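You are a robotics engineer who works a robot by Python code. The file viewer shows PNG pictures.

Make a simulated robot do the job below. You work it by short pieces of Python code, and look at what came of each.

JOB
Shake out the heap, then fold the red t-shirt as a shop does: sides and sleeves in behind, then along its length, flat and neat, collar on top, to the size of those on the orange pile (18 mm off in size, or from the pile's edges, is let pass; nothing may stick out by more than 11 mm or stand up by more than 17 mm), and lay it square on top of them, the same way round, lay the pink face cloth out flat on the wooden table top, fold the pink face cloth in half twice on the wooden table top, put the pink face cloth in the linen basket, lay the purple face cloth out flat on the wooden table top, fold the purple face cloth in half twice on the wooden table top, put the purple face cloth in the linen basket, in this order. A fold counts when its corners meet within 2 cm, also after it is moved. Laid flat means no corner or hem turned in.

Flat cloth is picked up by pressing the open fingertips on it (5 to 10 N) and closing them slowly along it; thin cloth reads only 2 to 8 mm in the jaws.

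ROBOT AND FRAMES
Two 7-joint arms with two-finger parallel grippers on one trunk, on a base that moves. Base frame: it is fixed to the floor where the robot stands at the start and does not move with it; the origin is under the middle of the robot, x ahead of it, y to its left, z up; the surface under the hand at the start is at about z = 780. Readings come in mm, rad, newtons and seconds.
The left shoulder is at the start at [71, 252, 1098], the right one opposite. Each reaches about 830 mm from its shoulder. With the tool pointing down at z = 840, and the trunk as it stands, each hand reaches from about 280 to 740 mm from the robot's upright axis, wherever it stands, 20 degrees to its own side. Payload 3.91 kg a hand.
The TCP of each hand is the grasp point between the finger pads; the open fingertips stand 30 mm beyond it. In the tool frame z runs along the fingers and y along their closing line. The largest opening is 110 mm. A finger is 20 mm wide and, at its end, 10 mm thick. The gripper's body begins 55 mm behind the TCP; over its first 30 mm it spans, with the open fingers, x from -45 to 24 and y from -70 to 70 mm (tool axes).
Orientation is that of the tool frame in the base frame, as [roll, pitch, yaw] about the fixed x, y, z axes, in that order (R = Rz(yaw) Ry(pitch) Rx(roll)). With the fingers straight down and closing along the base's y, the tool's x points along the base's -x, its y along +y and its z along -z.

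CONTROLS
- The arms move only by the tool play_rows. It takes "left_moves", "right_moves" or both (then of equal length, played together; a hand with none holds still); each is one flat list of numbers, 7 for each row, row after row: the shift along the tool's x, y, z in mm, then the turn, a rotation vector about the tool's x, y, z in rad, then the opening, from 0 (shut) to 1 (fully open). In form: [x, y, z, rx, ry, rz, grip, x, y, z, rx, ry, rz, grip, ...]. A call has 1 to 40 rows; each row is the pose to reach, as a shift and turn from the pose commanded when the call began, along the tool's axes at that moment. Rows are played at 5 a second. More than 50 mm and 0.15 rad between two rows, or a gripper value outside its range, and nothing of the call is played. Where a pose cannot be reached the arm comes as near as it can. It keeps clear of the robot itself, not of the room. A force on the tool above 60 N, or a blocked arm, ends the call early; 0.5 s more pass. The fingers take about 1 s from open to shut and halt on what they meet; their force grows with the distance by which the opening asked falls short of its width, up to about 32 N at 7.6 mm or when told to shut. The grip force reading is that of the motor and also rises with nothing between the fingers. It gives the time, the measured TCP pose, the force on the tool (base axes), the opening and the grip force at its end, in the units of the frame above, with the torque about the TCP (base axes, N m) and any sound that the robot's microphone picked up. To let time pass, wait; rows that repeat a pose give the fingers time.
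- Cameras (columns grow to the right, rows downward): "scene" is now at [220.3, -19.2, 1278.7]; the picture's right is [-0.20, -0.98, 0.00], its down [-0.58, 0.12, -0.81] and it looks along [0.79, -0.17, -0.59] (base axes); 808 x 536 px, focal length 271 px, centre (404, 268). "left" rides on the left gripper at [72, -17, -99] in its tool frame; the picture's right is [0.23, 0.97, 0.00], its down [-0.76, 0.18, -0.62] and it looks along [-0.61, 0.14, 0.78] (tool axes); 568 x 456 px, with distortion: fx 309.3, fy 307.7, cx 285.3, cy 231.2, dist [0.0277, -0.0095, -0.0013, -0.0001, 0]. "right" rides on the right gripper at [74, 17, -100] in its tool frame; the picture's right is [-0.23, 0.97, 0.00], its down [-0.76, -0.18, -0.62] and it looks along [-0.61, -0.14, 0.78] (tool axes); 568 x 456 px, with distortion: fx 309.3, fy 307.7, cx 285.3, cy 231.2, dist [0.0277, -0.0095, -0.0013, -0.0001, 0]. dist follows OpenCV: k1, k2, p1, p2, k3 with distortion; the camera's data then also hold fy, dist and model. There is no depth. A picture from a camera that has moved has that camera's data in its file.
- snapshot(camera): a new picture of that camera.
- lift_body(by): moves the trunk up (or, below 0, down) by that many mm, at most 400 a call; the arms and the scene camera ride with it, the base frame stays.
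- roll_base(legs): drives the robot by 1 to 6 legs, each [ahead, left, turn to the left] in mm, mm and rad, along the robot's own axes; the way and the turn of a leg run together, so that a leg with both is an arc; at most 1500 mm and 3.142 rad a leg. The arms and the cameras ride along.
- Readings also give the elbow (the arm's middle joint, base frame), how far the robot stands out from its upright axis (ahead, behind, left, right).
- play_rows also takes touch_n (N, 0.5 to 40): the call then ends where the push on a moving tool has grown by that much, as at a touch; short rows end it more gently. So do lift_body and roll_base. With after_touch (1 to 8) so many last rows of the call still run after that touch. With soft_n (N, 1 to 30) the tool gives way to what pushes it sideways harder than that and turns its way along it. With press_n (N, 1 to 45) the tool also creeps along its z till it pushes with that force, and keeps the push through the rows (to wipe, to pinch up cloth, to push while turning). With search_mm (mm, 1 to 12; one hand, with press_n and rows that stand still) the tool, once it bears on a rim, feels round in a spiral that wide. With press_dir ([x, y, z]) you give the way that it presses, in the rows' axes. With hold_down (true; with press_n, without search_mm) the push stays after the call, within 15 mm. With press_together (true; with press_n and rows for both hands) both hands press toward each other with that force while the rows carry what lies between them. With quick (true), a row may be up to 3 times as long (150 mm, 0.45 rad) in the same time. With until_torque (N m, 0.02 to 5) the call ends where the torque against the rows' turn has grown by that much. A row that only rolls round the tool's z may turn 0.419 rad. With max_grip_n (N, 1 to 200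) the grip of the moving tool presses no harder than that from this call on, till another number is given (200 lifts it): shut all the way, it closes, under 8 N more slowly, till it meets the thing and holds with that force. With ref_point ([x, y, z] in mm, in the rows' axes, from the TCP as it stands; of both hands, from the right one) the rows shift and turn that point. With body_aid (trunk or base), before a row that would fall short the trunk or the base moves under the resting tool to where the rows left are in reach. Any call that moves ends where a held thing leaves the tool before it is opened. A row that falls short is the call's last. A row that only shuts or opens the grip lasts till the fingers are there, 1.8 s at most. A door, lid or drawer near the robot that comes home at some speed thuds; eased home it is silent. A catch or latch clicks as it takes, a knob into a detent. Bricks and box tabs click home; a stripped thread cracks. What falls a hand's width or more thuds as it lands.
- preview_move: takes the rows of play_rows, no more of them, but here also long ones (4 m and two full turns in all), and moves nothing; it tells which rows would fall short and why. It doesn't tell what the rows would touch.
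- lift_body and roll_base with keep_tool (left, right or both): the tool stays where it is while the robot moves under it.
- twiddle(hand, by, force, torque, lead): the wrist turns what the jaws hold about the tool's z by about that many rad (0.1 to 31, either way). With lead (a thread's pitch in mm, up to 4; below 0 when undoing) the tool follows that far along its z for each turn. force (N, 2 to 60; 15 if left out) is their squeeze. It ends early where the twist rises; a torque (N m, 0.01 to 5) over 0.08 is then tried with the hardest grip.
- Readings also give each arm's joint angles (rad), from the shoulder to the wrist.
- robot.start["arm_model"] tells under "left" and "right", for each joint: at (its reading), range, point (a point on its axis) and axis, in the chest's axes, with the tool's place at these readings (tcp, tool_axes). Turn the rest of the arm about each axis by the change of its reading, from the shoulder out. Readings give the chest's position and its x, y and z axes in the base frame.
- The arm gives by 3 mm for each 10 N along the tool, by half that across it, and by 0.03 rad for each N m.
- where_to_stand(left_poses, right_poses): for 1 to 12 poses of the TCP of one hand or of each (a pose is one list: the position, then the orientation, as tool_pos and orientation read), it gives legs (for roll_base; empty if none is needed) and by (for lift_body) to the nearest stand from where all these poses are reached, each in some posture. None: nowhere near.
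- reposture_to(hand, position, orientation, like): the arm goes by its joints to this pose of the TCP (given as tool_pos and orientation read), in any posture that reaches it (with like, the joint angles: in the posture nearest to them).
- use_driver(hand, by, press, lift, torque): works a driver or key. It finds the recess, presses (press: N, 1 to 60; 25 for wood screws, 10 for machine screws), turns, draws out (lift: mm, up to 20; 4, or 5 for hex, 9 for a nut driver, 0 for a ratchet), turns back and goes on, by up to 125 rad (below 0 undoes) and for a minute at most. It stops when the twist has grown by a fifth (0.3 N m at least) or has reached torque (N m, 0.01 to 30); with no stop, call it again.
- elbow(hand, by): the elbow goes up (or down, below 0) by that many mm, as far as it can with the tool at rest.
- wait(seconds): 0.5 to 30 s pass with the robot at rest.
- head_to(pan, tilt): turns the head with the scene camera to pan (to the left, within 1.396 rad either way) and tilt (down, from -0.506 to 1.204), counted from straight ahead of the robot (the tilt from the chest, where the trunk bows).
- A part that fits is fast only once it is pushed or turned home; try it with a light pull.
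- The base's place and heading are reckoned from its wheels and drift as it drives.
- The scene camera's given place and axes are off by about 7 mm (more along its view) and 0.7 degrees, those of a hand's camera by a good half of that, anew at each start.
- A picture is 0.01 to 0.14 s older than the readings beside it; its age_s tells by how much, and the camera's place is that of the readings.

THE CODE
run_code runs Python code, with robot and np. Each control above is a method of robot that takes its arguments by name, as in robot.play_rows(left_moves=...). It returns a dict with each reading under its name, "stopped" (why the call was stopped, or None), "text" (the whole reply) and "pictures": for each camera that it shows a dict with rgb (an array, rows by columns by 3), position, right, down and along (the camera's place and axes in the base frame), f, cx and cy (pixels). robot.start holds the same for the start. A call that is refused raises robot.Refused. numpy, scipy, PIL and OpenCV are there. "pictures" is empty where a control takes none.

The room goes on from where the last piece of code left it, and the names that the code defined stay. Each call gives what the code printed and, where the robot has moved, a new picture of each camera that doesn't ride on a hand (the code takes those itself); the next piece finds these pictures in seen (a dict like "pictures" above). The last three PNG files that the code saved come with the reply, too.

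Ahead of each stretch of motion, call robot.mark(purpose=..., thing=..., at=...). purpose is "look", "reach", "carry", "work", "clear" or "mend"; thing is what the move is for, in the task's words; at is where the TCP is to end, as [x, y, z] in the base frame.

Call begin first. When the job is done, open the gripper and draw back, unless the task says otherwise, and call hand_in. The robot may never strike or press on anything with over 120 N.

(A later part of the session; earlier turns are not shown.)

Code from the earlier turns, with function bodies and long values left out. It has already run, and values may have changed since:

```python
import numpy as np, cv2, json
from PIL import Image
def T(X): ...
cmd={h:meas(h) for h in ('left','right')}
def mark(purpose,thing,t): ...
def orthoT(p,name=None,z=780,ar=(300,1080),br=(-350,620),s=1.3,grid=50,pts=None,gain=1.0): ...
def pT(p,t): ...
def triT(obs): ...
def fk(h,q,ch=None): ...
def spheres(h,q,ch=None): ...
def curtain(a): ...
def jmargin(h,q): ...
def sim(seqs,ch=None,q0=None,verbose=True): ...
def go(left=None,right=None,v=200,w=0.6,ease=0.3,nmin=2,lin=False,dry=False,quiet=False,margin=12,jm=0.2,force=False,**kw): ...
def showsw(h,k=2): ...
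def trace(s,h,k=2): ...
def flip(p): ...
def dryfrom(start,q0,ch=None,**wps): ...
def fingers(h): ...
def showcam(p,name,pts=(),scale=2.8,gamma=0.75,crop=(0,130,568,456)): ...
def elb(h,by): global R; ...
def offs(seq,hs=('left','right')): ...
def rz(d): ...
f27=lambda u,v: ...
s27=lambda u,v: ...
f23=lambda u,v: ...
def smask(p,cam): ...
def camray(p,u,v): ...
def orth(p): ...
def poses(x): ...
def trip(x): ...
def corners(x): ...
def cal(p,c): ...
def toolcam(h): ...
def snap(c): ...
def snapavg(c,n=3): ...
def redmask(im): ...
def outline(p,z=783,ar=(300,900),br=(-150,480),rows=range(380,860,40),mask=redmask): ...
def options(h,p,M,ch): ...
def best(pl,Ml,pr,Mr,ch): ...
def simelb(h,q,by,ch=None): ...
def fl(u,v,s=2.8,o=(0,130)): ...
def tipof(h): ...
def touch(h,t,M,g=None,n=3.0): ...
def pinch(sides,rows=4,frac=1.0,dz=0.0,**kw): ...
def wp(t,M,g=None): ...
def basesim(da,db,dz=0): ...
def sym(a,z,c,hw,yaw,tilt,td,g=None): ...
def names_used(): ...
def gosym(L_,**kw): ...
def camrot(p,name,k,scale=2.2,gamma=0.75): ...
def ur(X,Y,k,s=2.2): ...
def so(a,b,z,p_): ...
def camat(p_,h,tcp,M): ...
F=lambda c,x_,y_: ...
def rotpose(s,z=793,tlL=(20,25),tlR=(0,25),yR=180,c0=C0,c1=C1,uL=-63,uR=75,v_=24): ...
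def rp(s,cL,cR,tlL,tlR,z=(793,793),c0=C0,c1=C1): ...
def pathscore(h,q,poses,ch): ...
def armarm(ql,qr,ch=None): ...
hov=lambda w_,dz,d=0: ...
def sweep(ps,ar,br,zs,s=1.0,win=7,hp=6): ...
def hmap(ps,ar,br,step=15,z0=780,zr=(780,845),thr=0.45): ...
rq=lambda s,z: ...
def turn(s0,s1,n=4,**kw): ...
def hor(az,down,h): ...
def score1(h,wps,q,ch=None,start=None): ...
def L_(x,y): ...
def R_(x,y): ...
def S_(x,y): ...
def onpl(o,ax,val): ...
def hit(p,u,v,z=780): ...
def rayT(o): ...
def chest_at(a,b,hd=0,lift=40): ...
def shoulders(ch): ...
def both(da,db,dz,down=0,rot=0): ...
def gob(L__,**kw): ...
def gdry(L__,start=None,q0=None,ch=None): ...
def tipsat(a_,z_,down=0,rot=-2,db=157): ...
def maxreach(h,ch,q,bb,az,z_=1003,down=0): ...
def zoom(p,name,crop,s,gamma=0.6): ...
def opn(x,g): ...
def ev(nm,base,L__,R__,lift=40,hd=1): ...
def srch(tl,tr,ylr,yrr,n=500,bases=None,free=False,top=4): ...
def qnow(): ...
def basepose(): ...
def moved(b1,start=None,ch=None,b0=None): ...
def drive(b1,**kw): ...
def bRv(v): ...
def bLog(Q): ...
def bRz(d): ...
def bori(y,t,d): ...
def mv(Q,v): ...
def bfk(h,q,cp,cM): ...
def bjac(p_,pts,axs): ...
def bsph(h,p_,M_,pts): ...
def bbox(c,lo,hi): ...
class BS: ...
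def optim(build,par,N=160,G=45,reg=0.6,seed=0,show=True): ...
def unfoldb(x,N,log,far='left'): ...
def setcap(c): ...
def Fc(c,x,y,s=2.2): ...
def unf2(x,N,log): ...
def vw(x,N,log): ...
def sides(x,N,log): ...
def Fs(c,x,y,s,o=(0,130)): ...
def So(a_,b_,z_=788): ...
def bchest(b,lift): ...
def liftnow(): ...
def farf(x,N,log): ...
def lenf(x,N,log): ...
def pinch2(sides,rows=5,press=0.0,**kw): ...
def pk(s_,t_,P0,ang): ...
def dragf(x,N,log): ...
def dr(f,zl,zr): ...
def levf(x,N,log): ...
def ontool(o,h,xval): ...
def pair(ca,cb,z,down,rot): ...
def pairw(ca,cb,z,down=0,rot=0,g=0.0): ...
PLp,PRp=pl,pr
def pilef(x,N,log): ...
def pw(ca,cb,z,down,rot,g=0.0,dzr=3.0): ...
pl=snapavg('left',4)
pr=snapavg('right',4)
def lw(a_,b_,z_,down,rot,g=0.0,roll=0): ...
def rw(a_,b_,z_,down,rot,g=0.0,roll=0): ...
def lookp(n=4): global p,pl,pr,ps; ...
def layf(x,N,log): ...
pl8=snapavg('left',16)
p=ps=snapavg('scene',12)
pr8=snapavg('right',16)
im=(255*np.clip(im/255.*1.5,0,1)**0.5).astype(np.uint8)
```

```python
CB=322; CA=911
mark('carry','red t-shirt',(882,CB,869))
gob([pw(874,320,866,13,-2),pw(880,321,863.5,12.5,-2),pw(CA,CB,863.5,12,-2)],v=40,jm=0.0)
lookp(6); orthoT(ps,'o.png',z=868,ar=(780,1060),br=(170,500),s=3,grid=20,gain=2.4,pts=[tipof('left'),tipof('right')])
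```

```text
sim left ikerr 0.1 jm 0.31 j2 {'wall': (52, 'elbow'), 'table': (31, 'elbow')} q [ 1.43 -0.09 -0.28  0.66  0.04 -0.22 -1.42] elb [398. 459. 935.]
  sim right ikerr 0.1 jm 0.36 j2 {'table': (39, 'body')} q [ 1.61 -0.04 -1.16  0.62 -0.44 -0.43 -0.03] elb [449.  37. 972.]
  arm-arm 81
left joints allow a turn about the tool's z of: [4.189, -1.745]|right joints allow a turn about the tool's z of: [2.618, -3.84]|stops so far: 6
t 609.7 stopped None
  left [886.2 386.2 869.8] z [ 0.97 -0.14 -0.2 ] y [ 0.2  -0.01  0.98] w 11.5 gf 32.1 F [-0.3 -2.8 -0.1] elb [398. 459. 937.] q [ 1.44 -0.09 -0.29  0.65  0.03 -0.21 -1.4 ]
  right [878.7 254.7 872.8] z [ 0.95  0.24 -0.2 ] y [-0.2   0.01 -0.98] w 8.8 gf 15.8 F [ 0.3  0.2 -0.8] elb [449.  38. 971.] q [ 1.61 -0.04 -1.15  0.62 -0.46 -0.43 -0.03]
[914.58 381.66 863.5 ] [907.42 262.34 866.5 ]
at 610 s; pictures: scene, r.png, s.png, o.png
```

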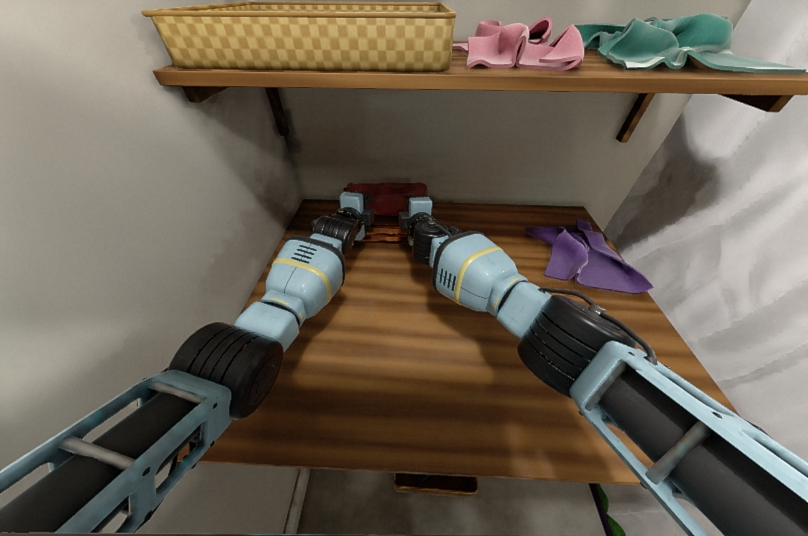

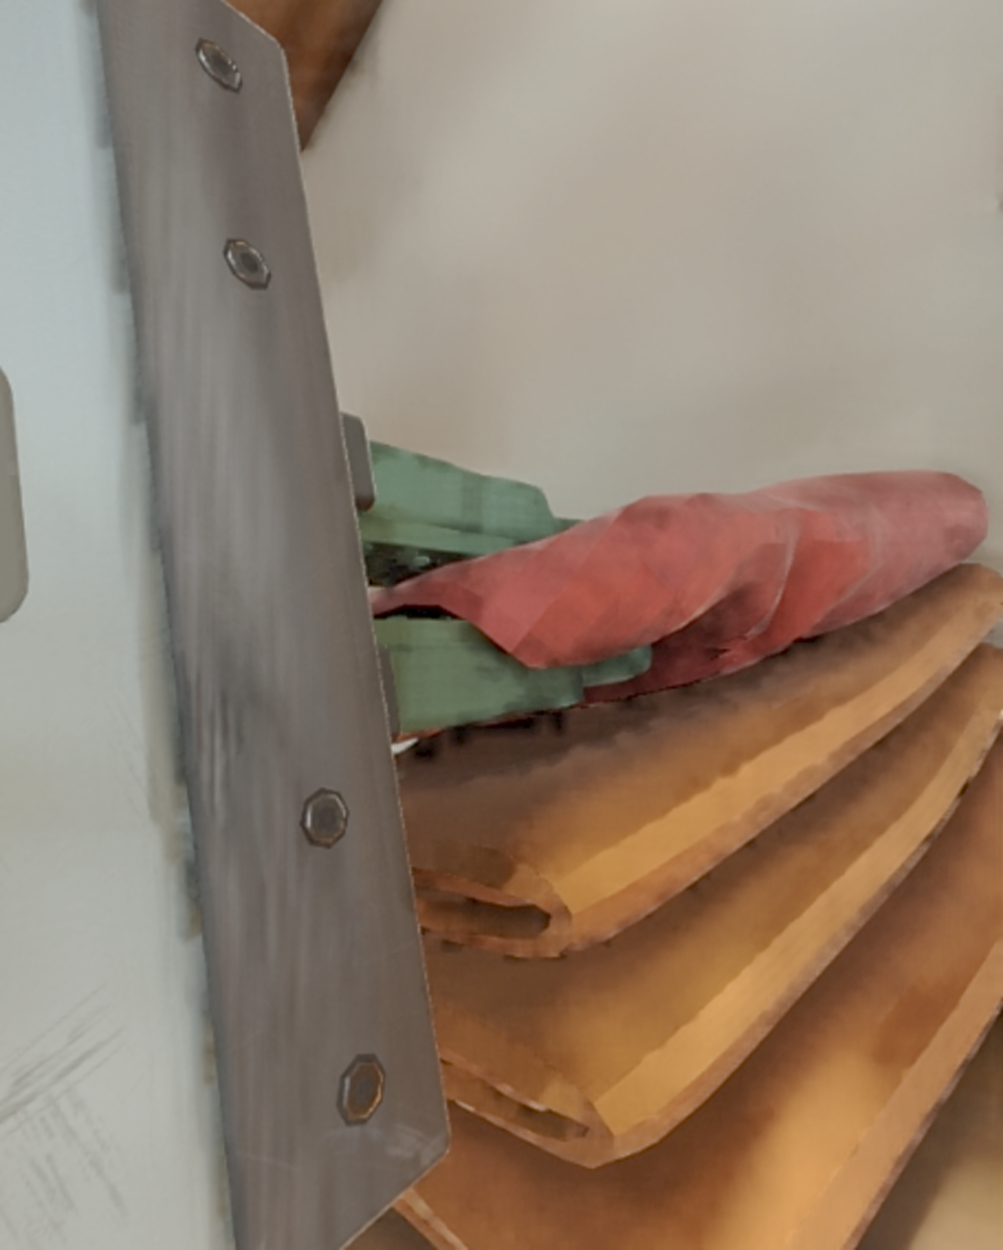

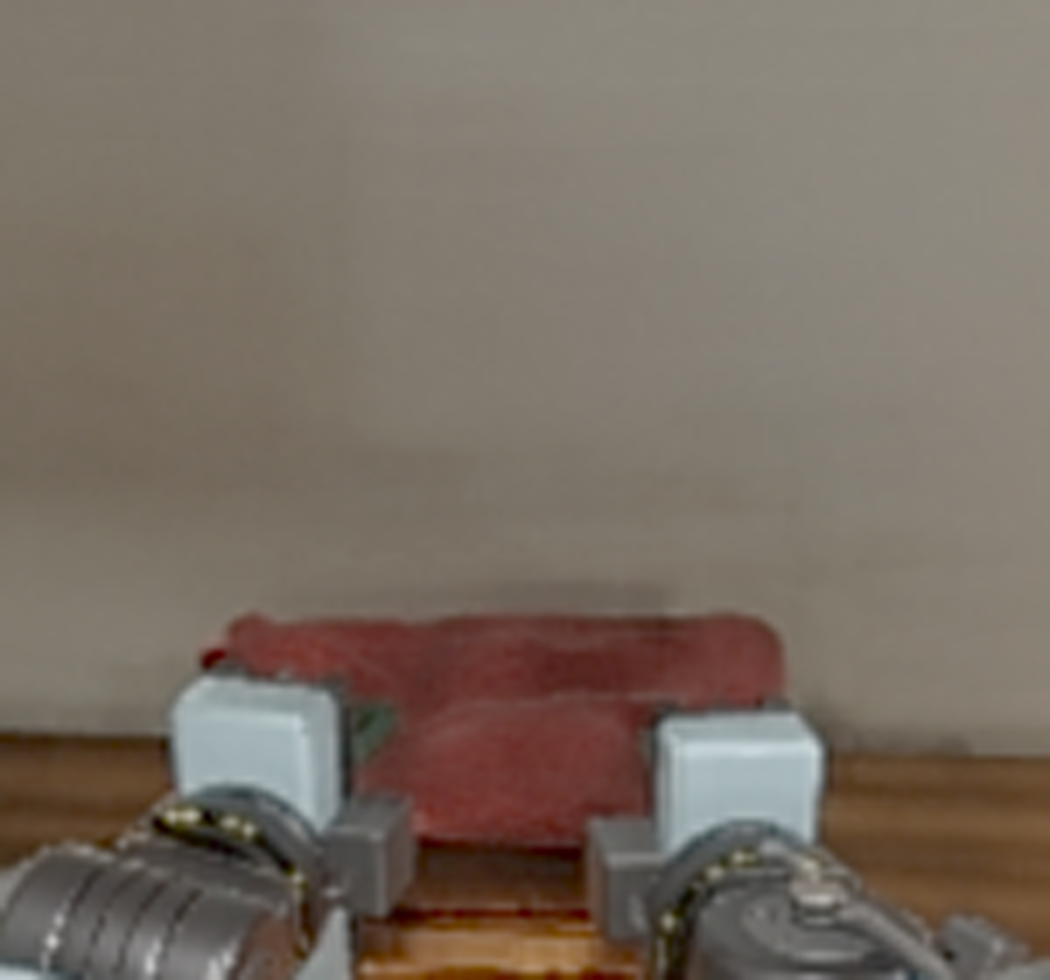

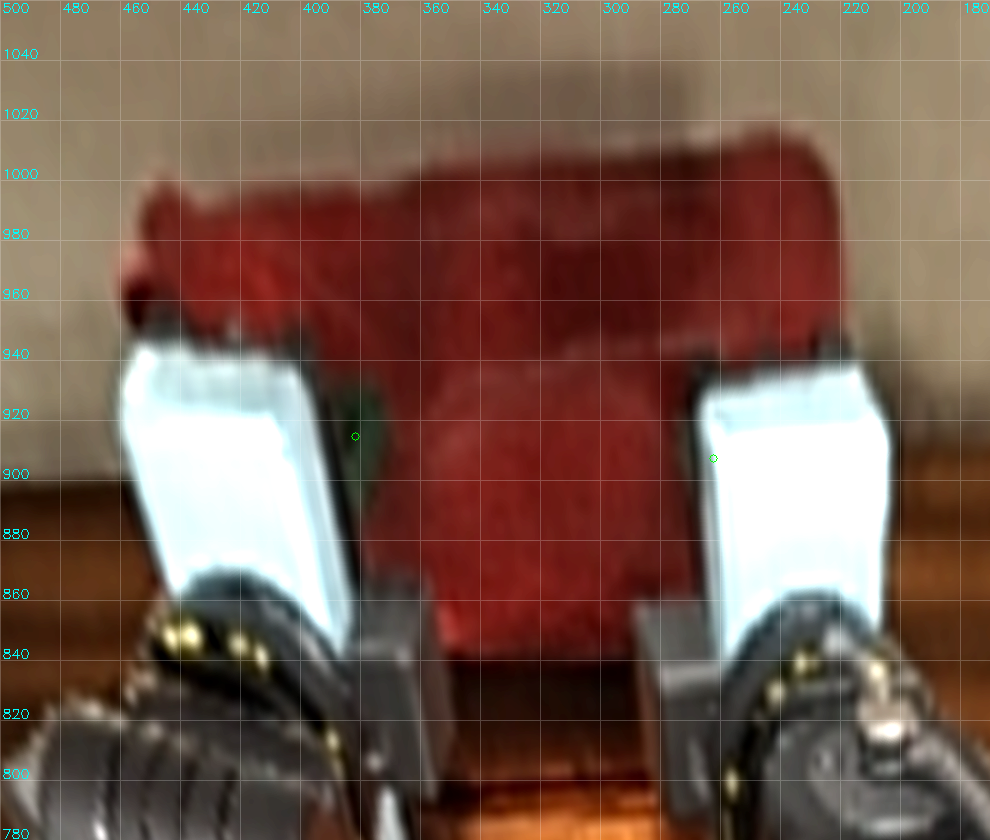

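```python
pl=snapavg('left',16); camrot(pl,'l0.png',1,2.2,0.5); im=np.rot90(pl['rgb'],1)[200:400,0:300]; im=(255*np.clip(im/255.*1.5,0,1)**0.45).astype(np.uint8); Image.fromarray(cv2.resize(np.ascontiguousarray(im),None,fx=4.4,fy=4.4,interpolation=cv2.INTER_CUBIC)).save('l.png')
pr8=snapavg('right',16); im=np.rot90(pr8['rgb'],-1)[180:400,160:456]; im=(255*np.clip(im/255.*1.5,0,1)**0.5).astype(np.uint8); Image.fromarray(cv2.resize(np.ascontiguousarray(im),None,fx=4.4,fy=4.4,interpolation=cv2.INTER_CUBIC)).save('r.png')
print('slot',triT([R_(550,917),(PRp,)+tuple(ur(733,1072,-1))]),[onpl(R_(550,917),2,z_).tolist() for z_ in (833,838)])
print('red near corner',[onpl(R_(530,666),2,z_).tolist() for z_ in (866,868,870)],[onpl(R_(530,666),0,a_).tolist() for a_ in (835,845,855)])
```

```text
slot (array([849.5, 230.4, 835.5]), [0.6, 0.6]) [[852.1, 234.4, 833.0], [844.9, 224.3, 838.0]]
red near corner [[837.8, 204.8, 866.0], [812.2, 175.2, 868.0], [786.6, 145.7, 870.0]] [[835.0, 201.5, 866.2], [845.0, 213.1, 865.4], [855.0, 224.6, 864.7]]
at 610 s; pictures: l0.png, l.png, r.png
```

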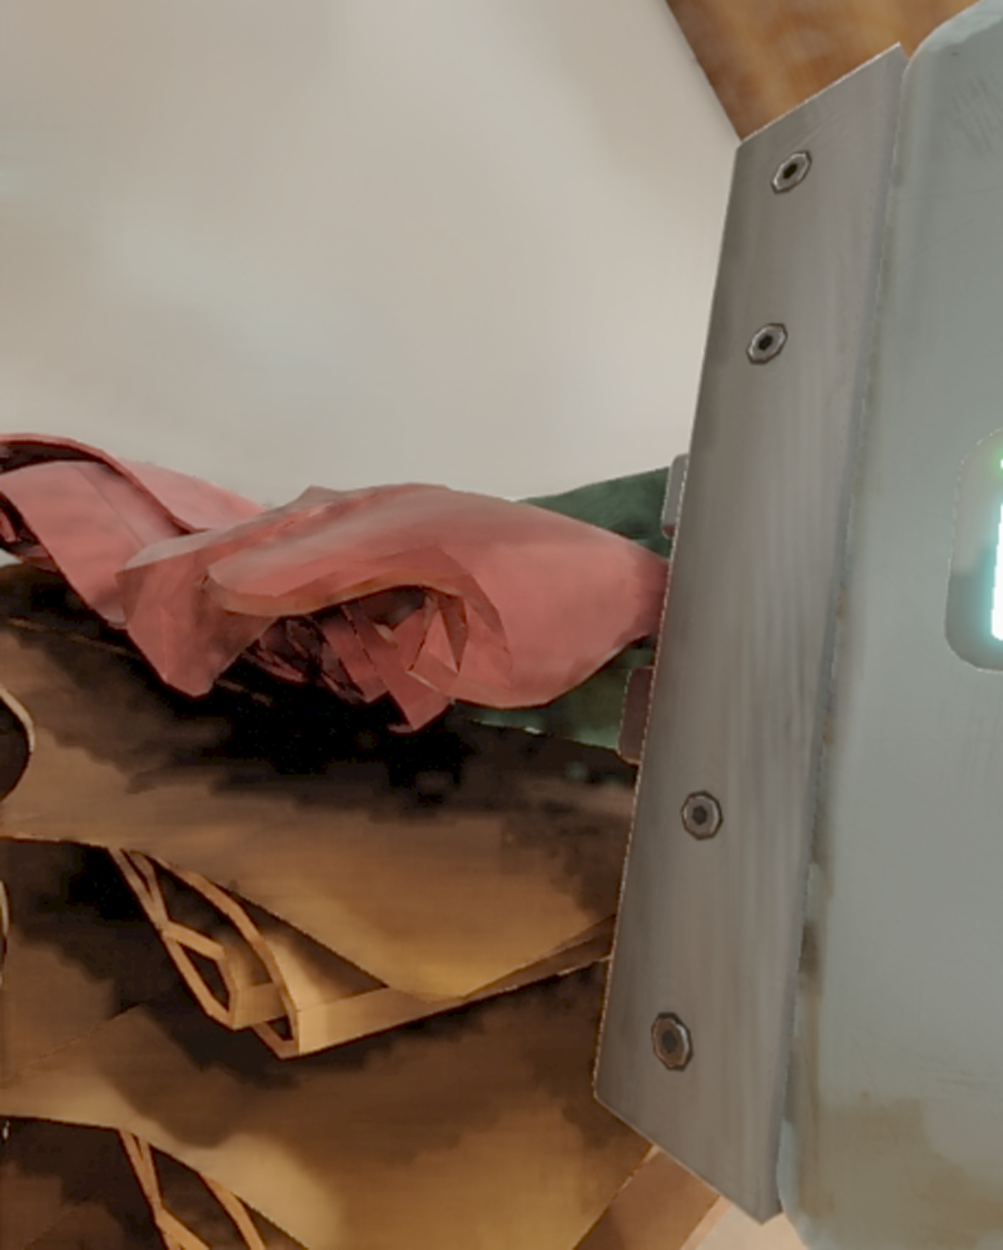

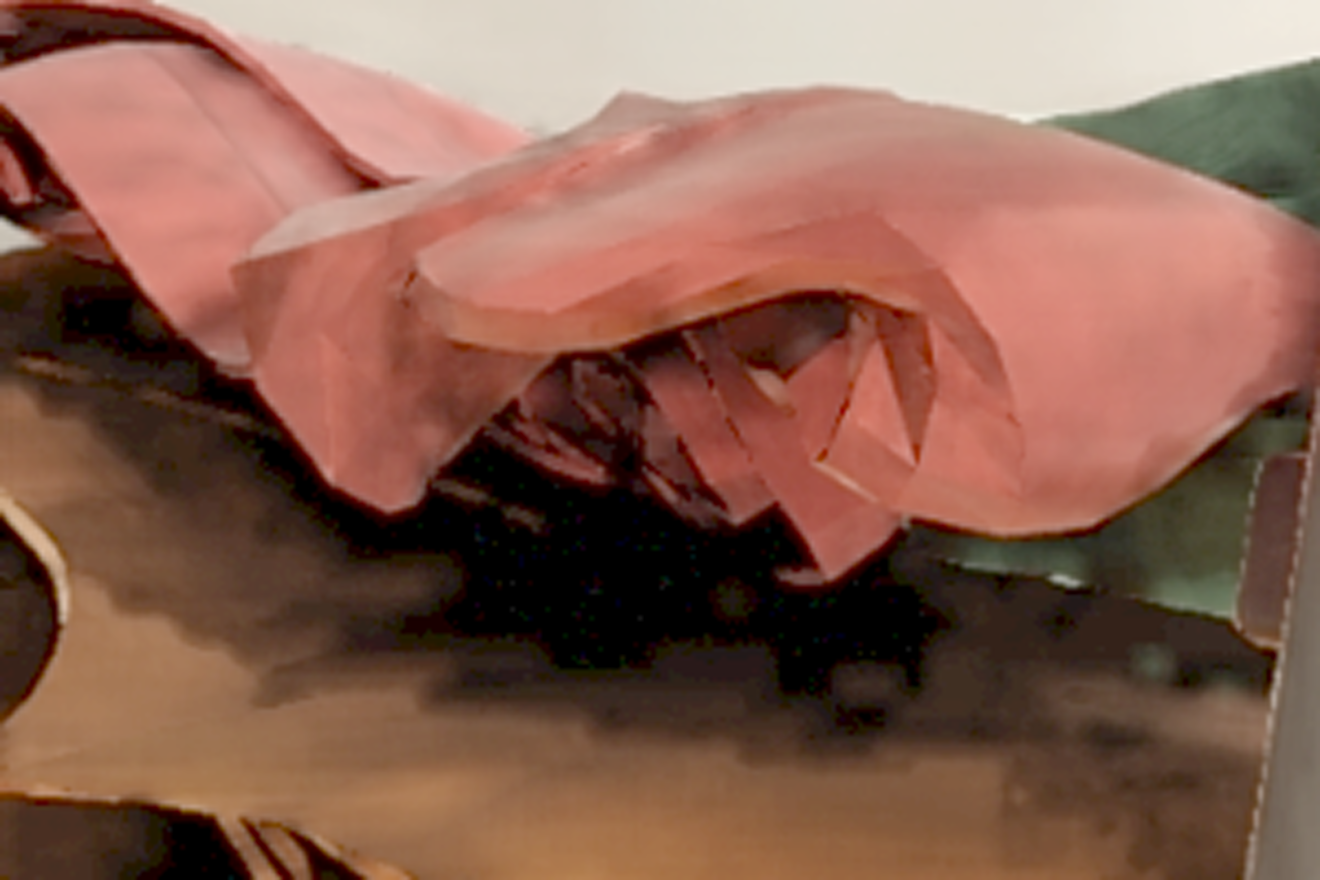

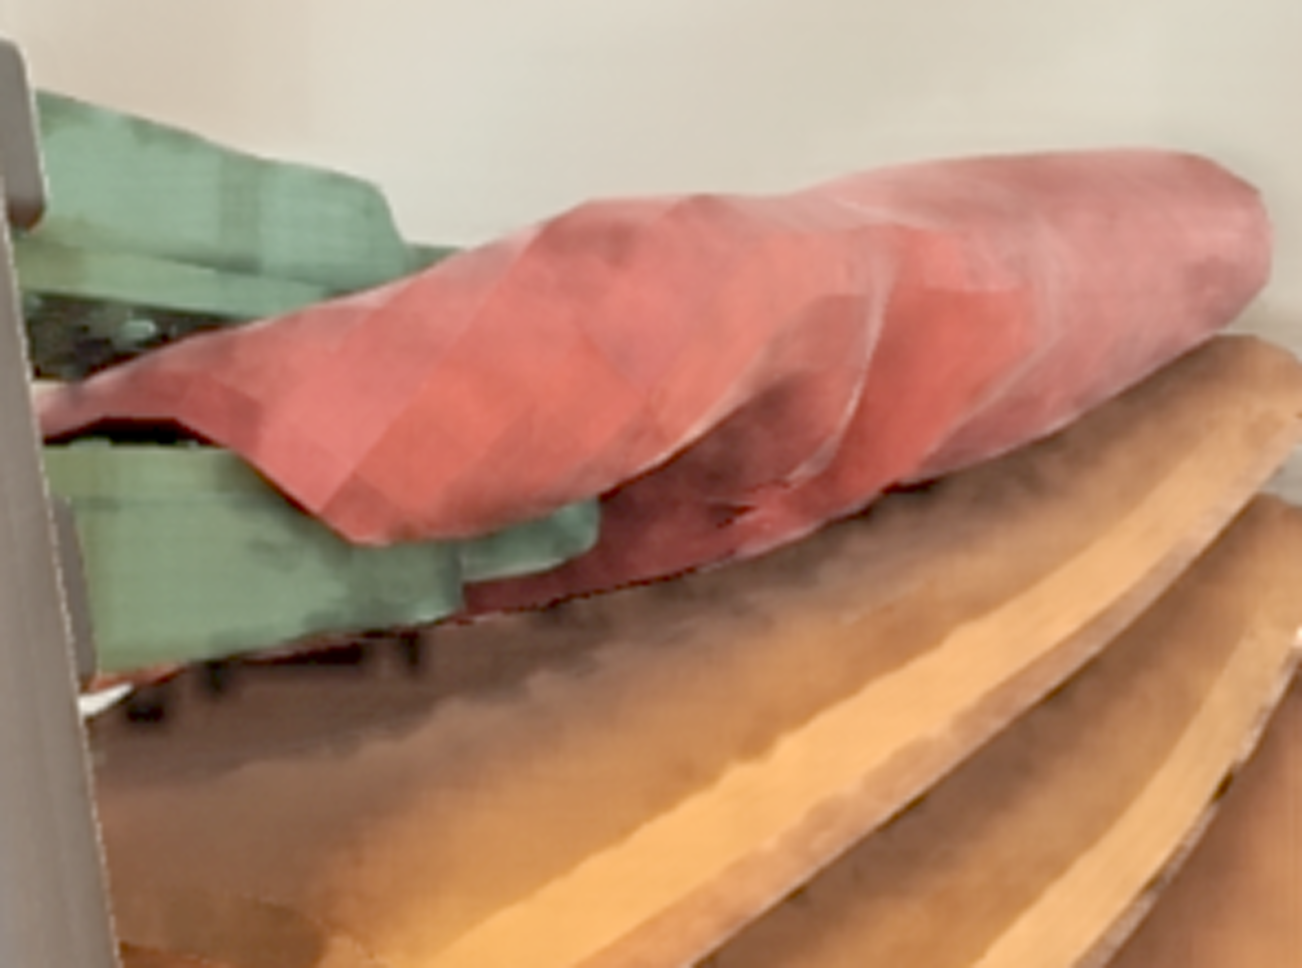

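```python
p=ps=snapavg('scene',16); zoom(ps,'s.png',(330,170,440,250),11,0.55); print(T(ps['position']),T(pl['position']),T(pr['position']))
print('collar hump',[onpl(L_(40,436),1,b_).tolist() for b_ in (430,445,460)])
print('collar back edge',[onpl(L_(2,552),1,b_).tolist() for b_ in (440,455)],[onpl(L_(110,622),1,b_).tolist() for b_ in (435,445)])
print('near collar tip',[onpl(L_(200,695),2,z_).tolist() for z_ in (842,846)])
print('near top',[onpl(L_(420,484),1,b_).tolist() for b_ in (405,420)])
print('far corner top',[onpl(R_(925,471),0,a_).tolist() for a_ in (980,1000,1015)], 'side',[onpl(R_(988,520),0,a_).tolist() for a_ in (980,1000,1015)])
print('mid top',[onpl(R_(700,493),1,b_).tolist() for b_ in (225,235)])
print([onpl(So(1015,243,868),2,z_).tolist() for z_ in (864,868,872,876)])
```

```text
[ 269.35  231.83 1270.46] [788.94 478.22 870.88] [800.4  161.57 868.92]
collar hump [[1106.7, 430.0, 877.3], [1007.8, 445.0, 875.3], [909.0, 460.0, 873.3]]
collar back edge [[1041.6, 440.0, 839.4], [942.5, 455.0, 851.8]] [[941.3, 435.0, 843.2], [906.0, 445.0, 849.6]]
near collar tip [[898.6, 431.3, 842.0], [883.4, 437.8, 846.0]]
near top [[896.6, 405.0, 888.1], [874.6, 420.0, 884.6]]
far corner top [[980.0, 217.0, 872.3], [1000.0, 223.2, 872.7], [1015.0, 227.9, 872.9]] side [[980.0, 209.3, 857.5], [1000.0, 214.6, 856.2], [1015.0, 218.6, 855.3]]
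mid top [[903.9, 225.0, 880.7], [920.2, 235.0, 882.6]]
[[1022.4, 243.1, 864.0], [1015.0, 243.0, 868.0], [1007.6, 242.9, 872.0], [1000.2, 242.8, 876.0]]
at 610 s; pictures: s.png
```

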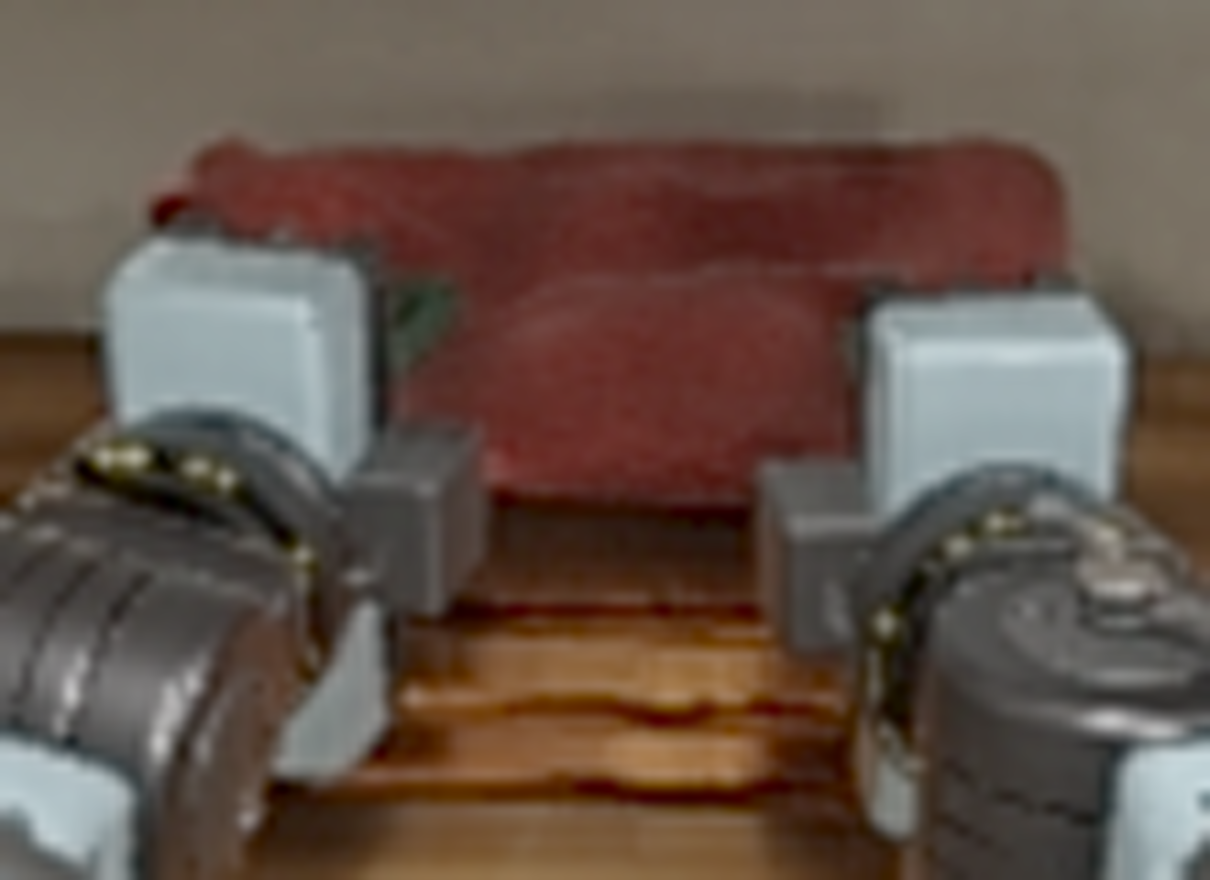

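```python
L0=lw(923,381.5,865.5,12,-3.5); R0=rw(911,262.5,866,12,-3.5)
g_=0.3
Lrel=[lw(922.5,381.5,874.5,12,-3.5,g_),lw(900,385,876,9,-3.5,g_),lw(868,390,875,7,-3.5,g_),lw(828,396,876,7,-3.5,g_)]
Rrel=[rw(910.5,262.5,877,12,-3.5,g_),rw(890,258,878,9,-3.5,g_),rw(860,251,877,7,-3.5,g_),rw(826,243,878,7,-3.5,g_)]
st,q1=dryfrom(dict(cmd),qnow(),left=[L0],right=[R0])
st2,q2=dryfrom(st,q1,left=Lrel)
st3,q3=dryfrom(st2,q2,right=Rrel)
for by in (10,20,30):
    qq=dict(q1); qq['left']=simelb('left',q1['left'],by); print(by,fk('left',qq['left'])[2][3].round()); dryfrom(st,qq,left=Lrel)
```

```text
sim left ikerr 0.0 jm 0.32 j2 {'wall': (57, 'upper'), 'table': (38, 'body')} q [ 1.51 -0.07 -0.41  0.54  0.18 -0.16 -1.42] elb [409. 466. 955.]
  sim right ikerr 0.2 jm 0.32 j2 {'table': (39, 'body')} q [ 1.62 -0.08 -1.14  0.55 -0.49 -0.43  0.  ] elb [448.  50. 976.]
  arm-arm 82
--
  sim left ikerr 0.0 jm 0.34 j2 {'wall': (29, 'elbow'), 'table': (-6, 'elbow')} q [ 1.08  0.04 -0.31  1.32  0.05 -0.41 -1.4 ] elb [316. 496. 845.]
--
  sim right ikerr 0.1 jm 0.35 j2 {'table': (40, 'body')} q [ 1.43  0.21 -1.16  1.27 -0.49 -0.78 -0.1 ] elb [425. -49. 919.]
--
10 [414. 484. 965.]
  sim left ikerr 0.1 jm 0.4 j4 {'wall': (-36, 'elbow'), 'table': (17, 'elbow')} q [ 1.2   0.26 -0.69  1.32 -0.24 -0.44 -0.72] elb [334. 562. 874.]
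--
20 [419. 494. 976.]
  sim left ikerr 0.1 jm 0.4 j4 {'wall': (-73, 'elbow'), 'table': (38, 'body')} q [ 1.35  0.39 -1.    1.32 -0.38 -0.5  -0.29] elb [353. 598. 911.]
--
30 [422. 499. 985.]
  sim left ikerr 0.1 jm 0.4 j4 {'wall': (-89, 'elbow'), 'table': (38, 'body')} q [ 1.47  0.45 -1.22  1.32 -0.43 -0.56 -0.04] elb [367. 615. 941.]
--
at 610 s; pictures: none, as the robot has not moved
```

```python
mark('carry','red t-shirt',(888,322,872))
go(left=[L0],right=[R0],v=30,jm=0.0,quiet=True)
mark('clear','red t-shirt',(838,394,882))
go(left=[lw(922.5,381.5,868,12,-3.5,0.15),lw(921,381.8,875,12,-3.5,g_),lw(897,385.5,876,11,-3.5,g_),lw(866,390,877,11,-3.5,g_)],v=45,jm=0.0)
def lookq(n=10):
    global pl,pr,p,ps
    pl=snapavg('left',n); pr=snapavg('right',n); camrot(pl,'l.png',1,2.2,0.5); camrot(pr,'r.png',-1,2.2,0.5)
    p=ps=snapavg('scene',12); u_,v_=np.array(pT(ps,(930,340,860))).round().astype(int); zoom(ps,'s.png',(u_-60,v_-40,u_+60,v_+50),9,0.55); print(tipof('left'),tipof('right'))
lookq()
```

```text
left joints allow a turn about the tool's z of: [4.189, -2.443]|right joints allow a turn about the tool's z of: [2.793, -3.84]|stops so far: 6
  sim left ikerr 0.2 jm 0.34 j2 {'wall': (35, 'elbow'), 'table': (21, 'elbow')} q [ 1.23  0.01 -0.34  1.12  0.08 -0.42 -1.39] elb [354. 490. 878.]
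left joints allow a turn about the tool's z of: [4.014, -1.222]|stops so far: 6
t 613.4 stopped None
  left [837.6 395.1 881.9] z [ 0.97 -0.16 -0.19] y [ 0.19 -0.01  0.98] w 32.5 gf 0.1 F [ 0.8 -2.5 -1.1] elb [354. 489. 878.] q [ 1.23  0.01 -0.35  1.11  0.07 -0.41 -1.38]
  right [882.3 255.1 872.6] z [ 0.96  0.22 -0.19] y [-0.2   0.01 -0.98] w 8.8 gf 16.0 F [ 0.1  0.3 -0.7] elb [449.  48. 975.] q [ 1.62 -0.07 -1.14  0.56 -0.5  -0.43  0.01]
[866. 390. 877.] [911.  262.5 866. ]
at 614 s; pictures: scene, l.png, r.png, s.png
```

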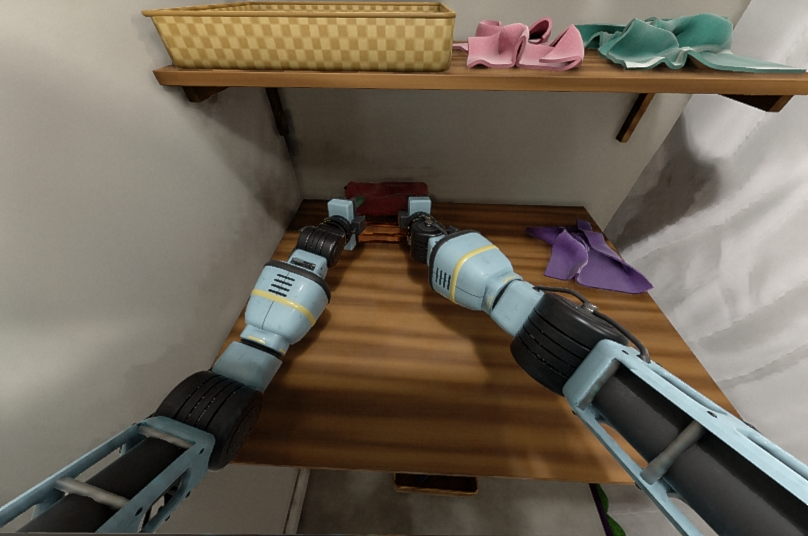

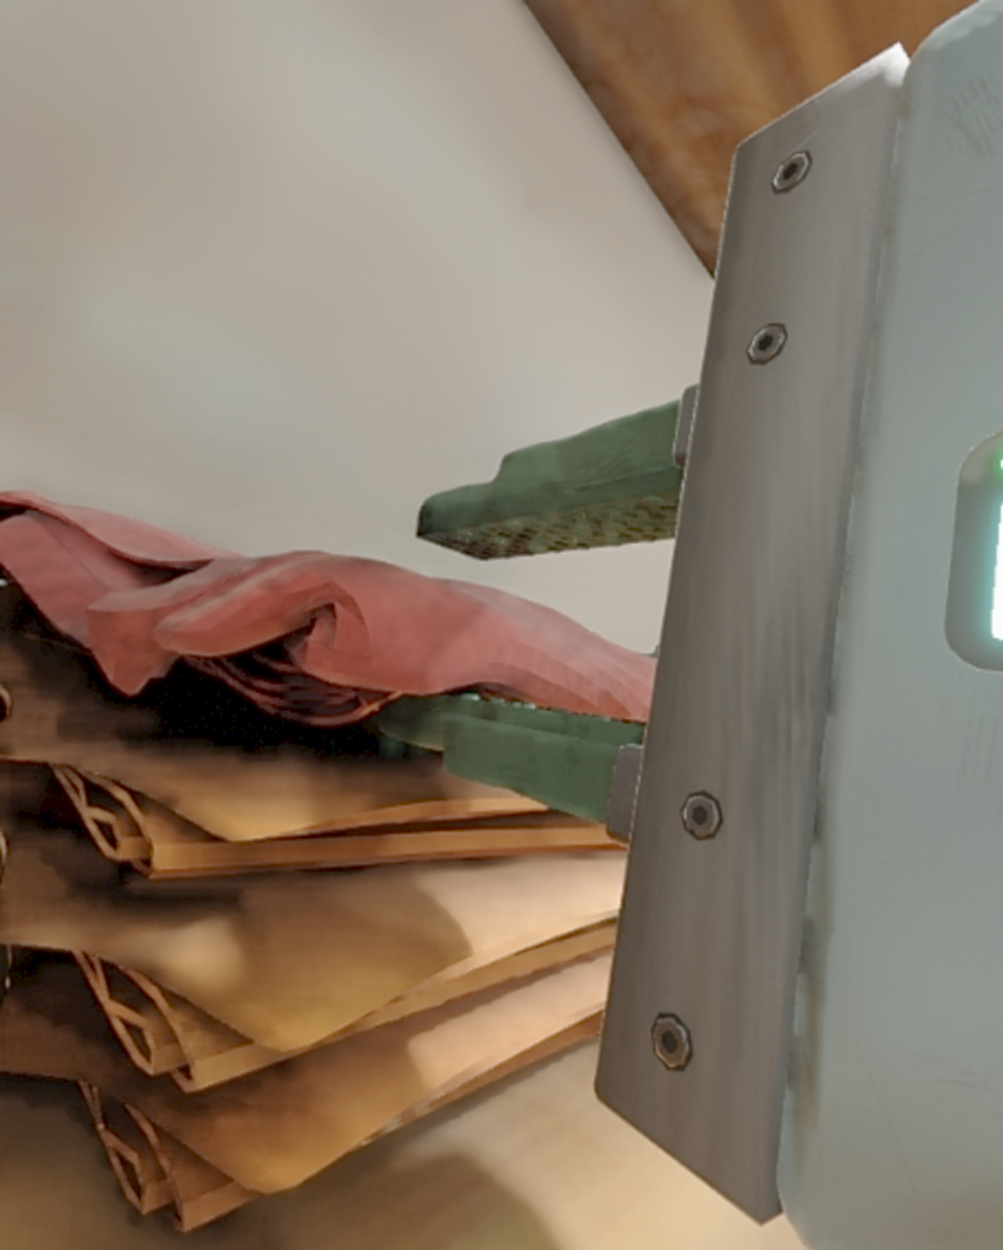

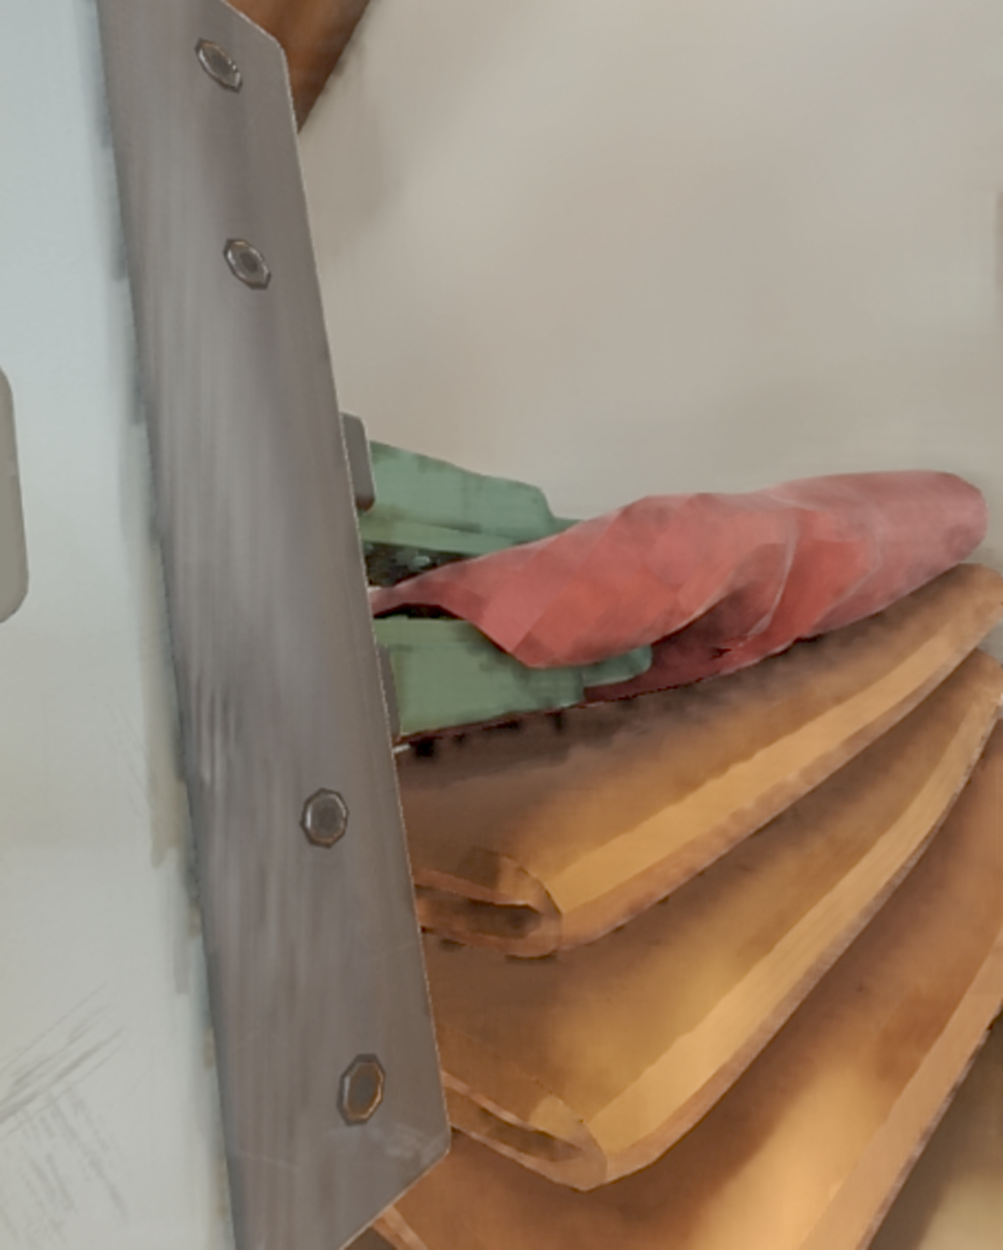

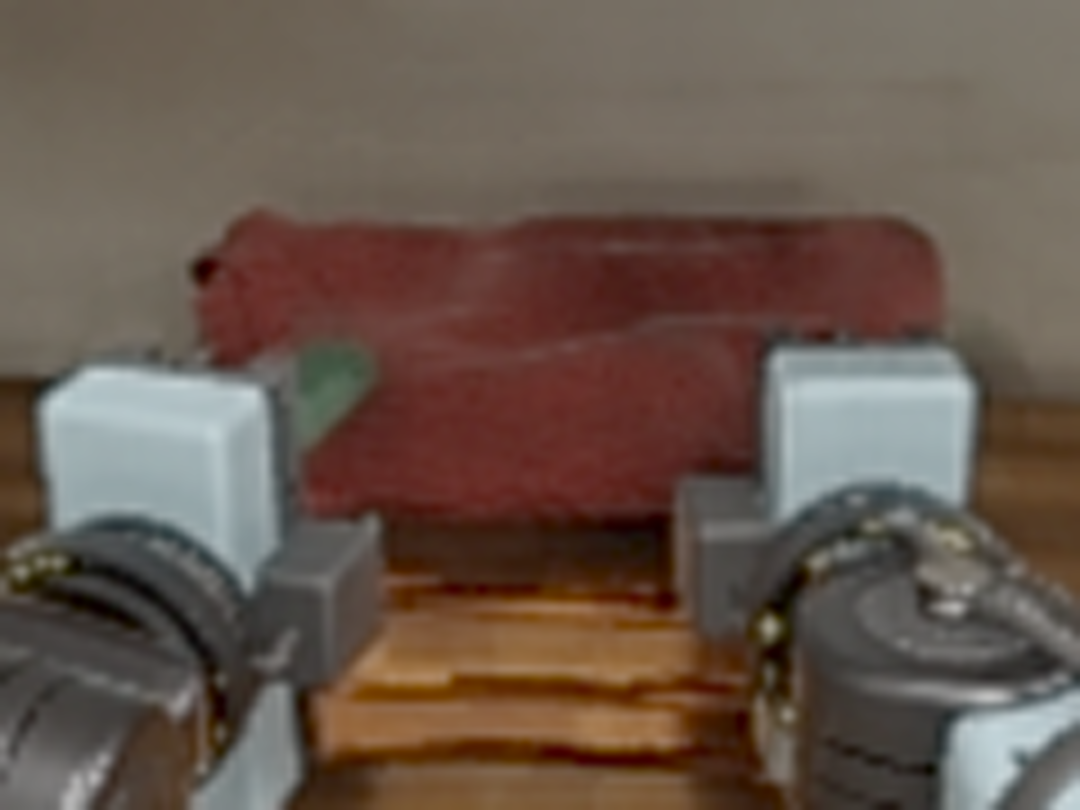

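```python
mark('clear','red t-shirt',(815,240,884))
go(right=[rw(910.5,262.5,869,12,-3.5,0.13),rw(909,262,877,12,-3.5,g_),rw(888,257.5,877.5,10,-3.5,g_),rw(856,250,877,8,-3.5,g_)],v=45,jm=0.0)
lookq()
```

```text
sim right ikerr 0.1 jm 0.33 j2 {'table': (42, 'body')} q [ 1.48  0.14 -1.15  1.09 -0.48 -0.69 -0.08] elb [435. -24. 933.]
right joints allow a turn about the tool's z of: [2.618, -4.014]|stops so far: 6
t 615.8 stopped None
  left [837.7 394.9 881.9] z [ 0.97 -0.16 -0.18] y [ 0.18 -0.01  0.98] w 32.5 gf 0.0 F [ 0.5 -2.6 -0.7] elb [354. 489. 878.] q [ 1.23  0.01 -0.35  1.11  0.07 -0.41 -1.38]
  right [826.8 244.  881.7] z [ 0.97  0.21 -0.14] y [-0.14  0.01 -0.99] w 32.8 gf 0.0 F [ 0.5  0.4 -0.8] elb [437. -25. 936.] q [ 1.49  0.14 -1.18  1.09 -0.47 -0.7  -0.07]
[866. 390. 877.] [856. 250. 877.]
at 616 s; pictures: scene, l.png, r.png, s.png
```

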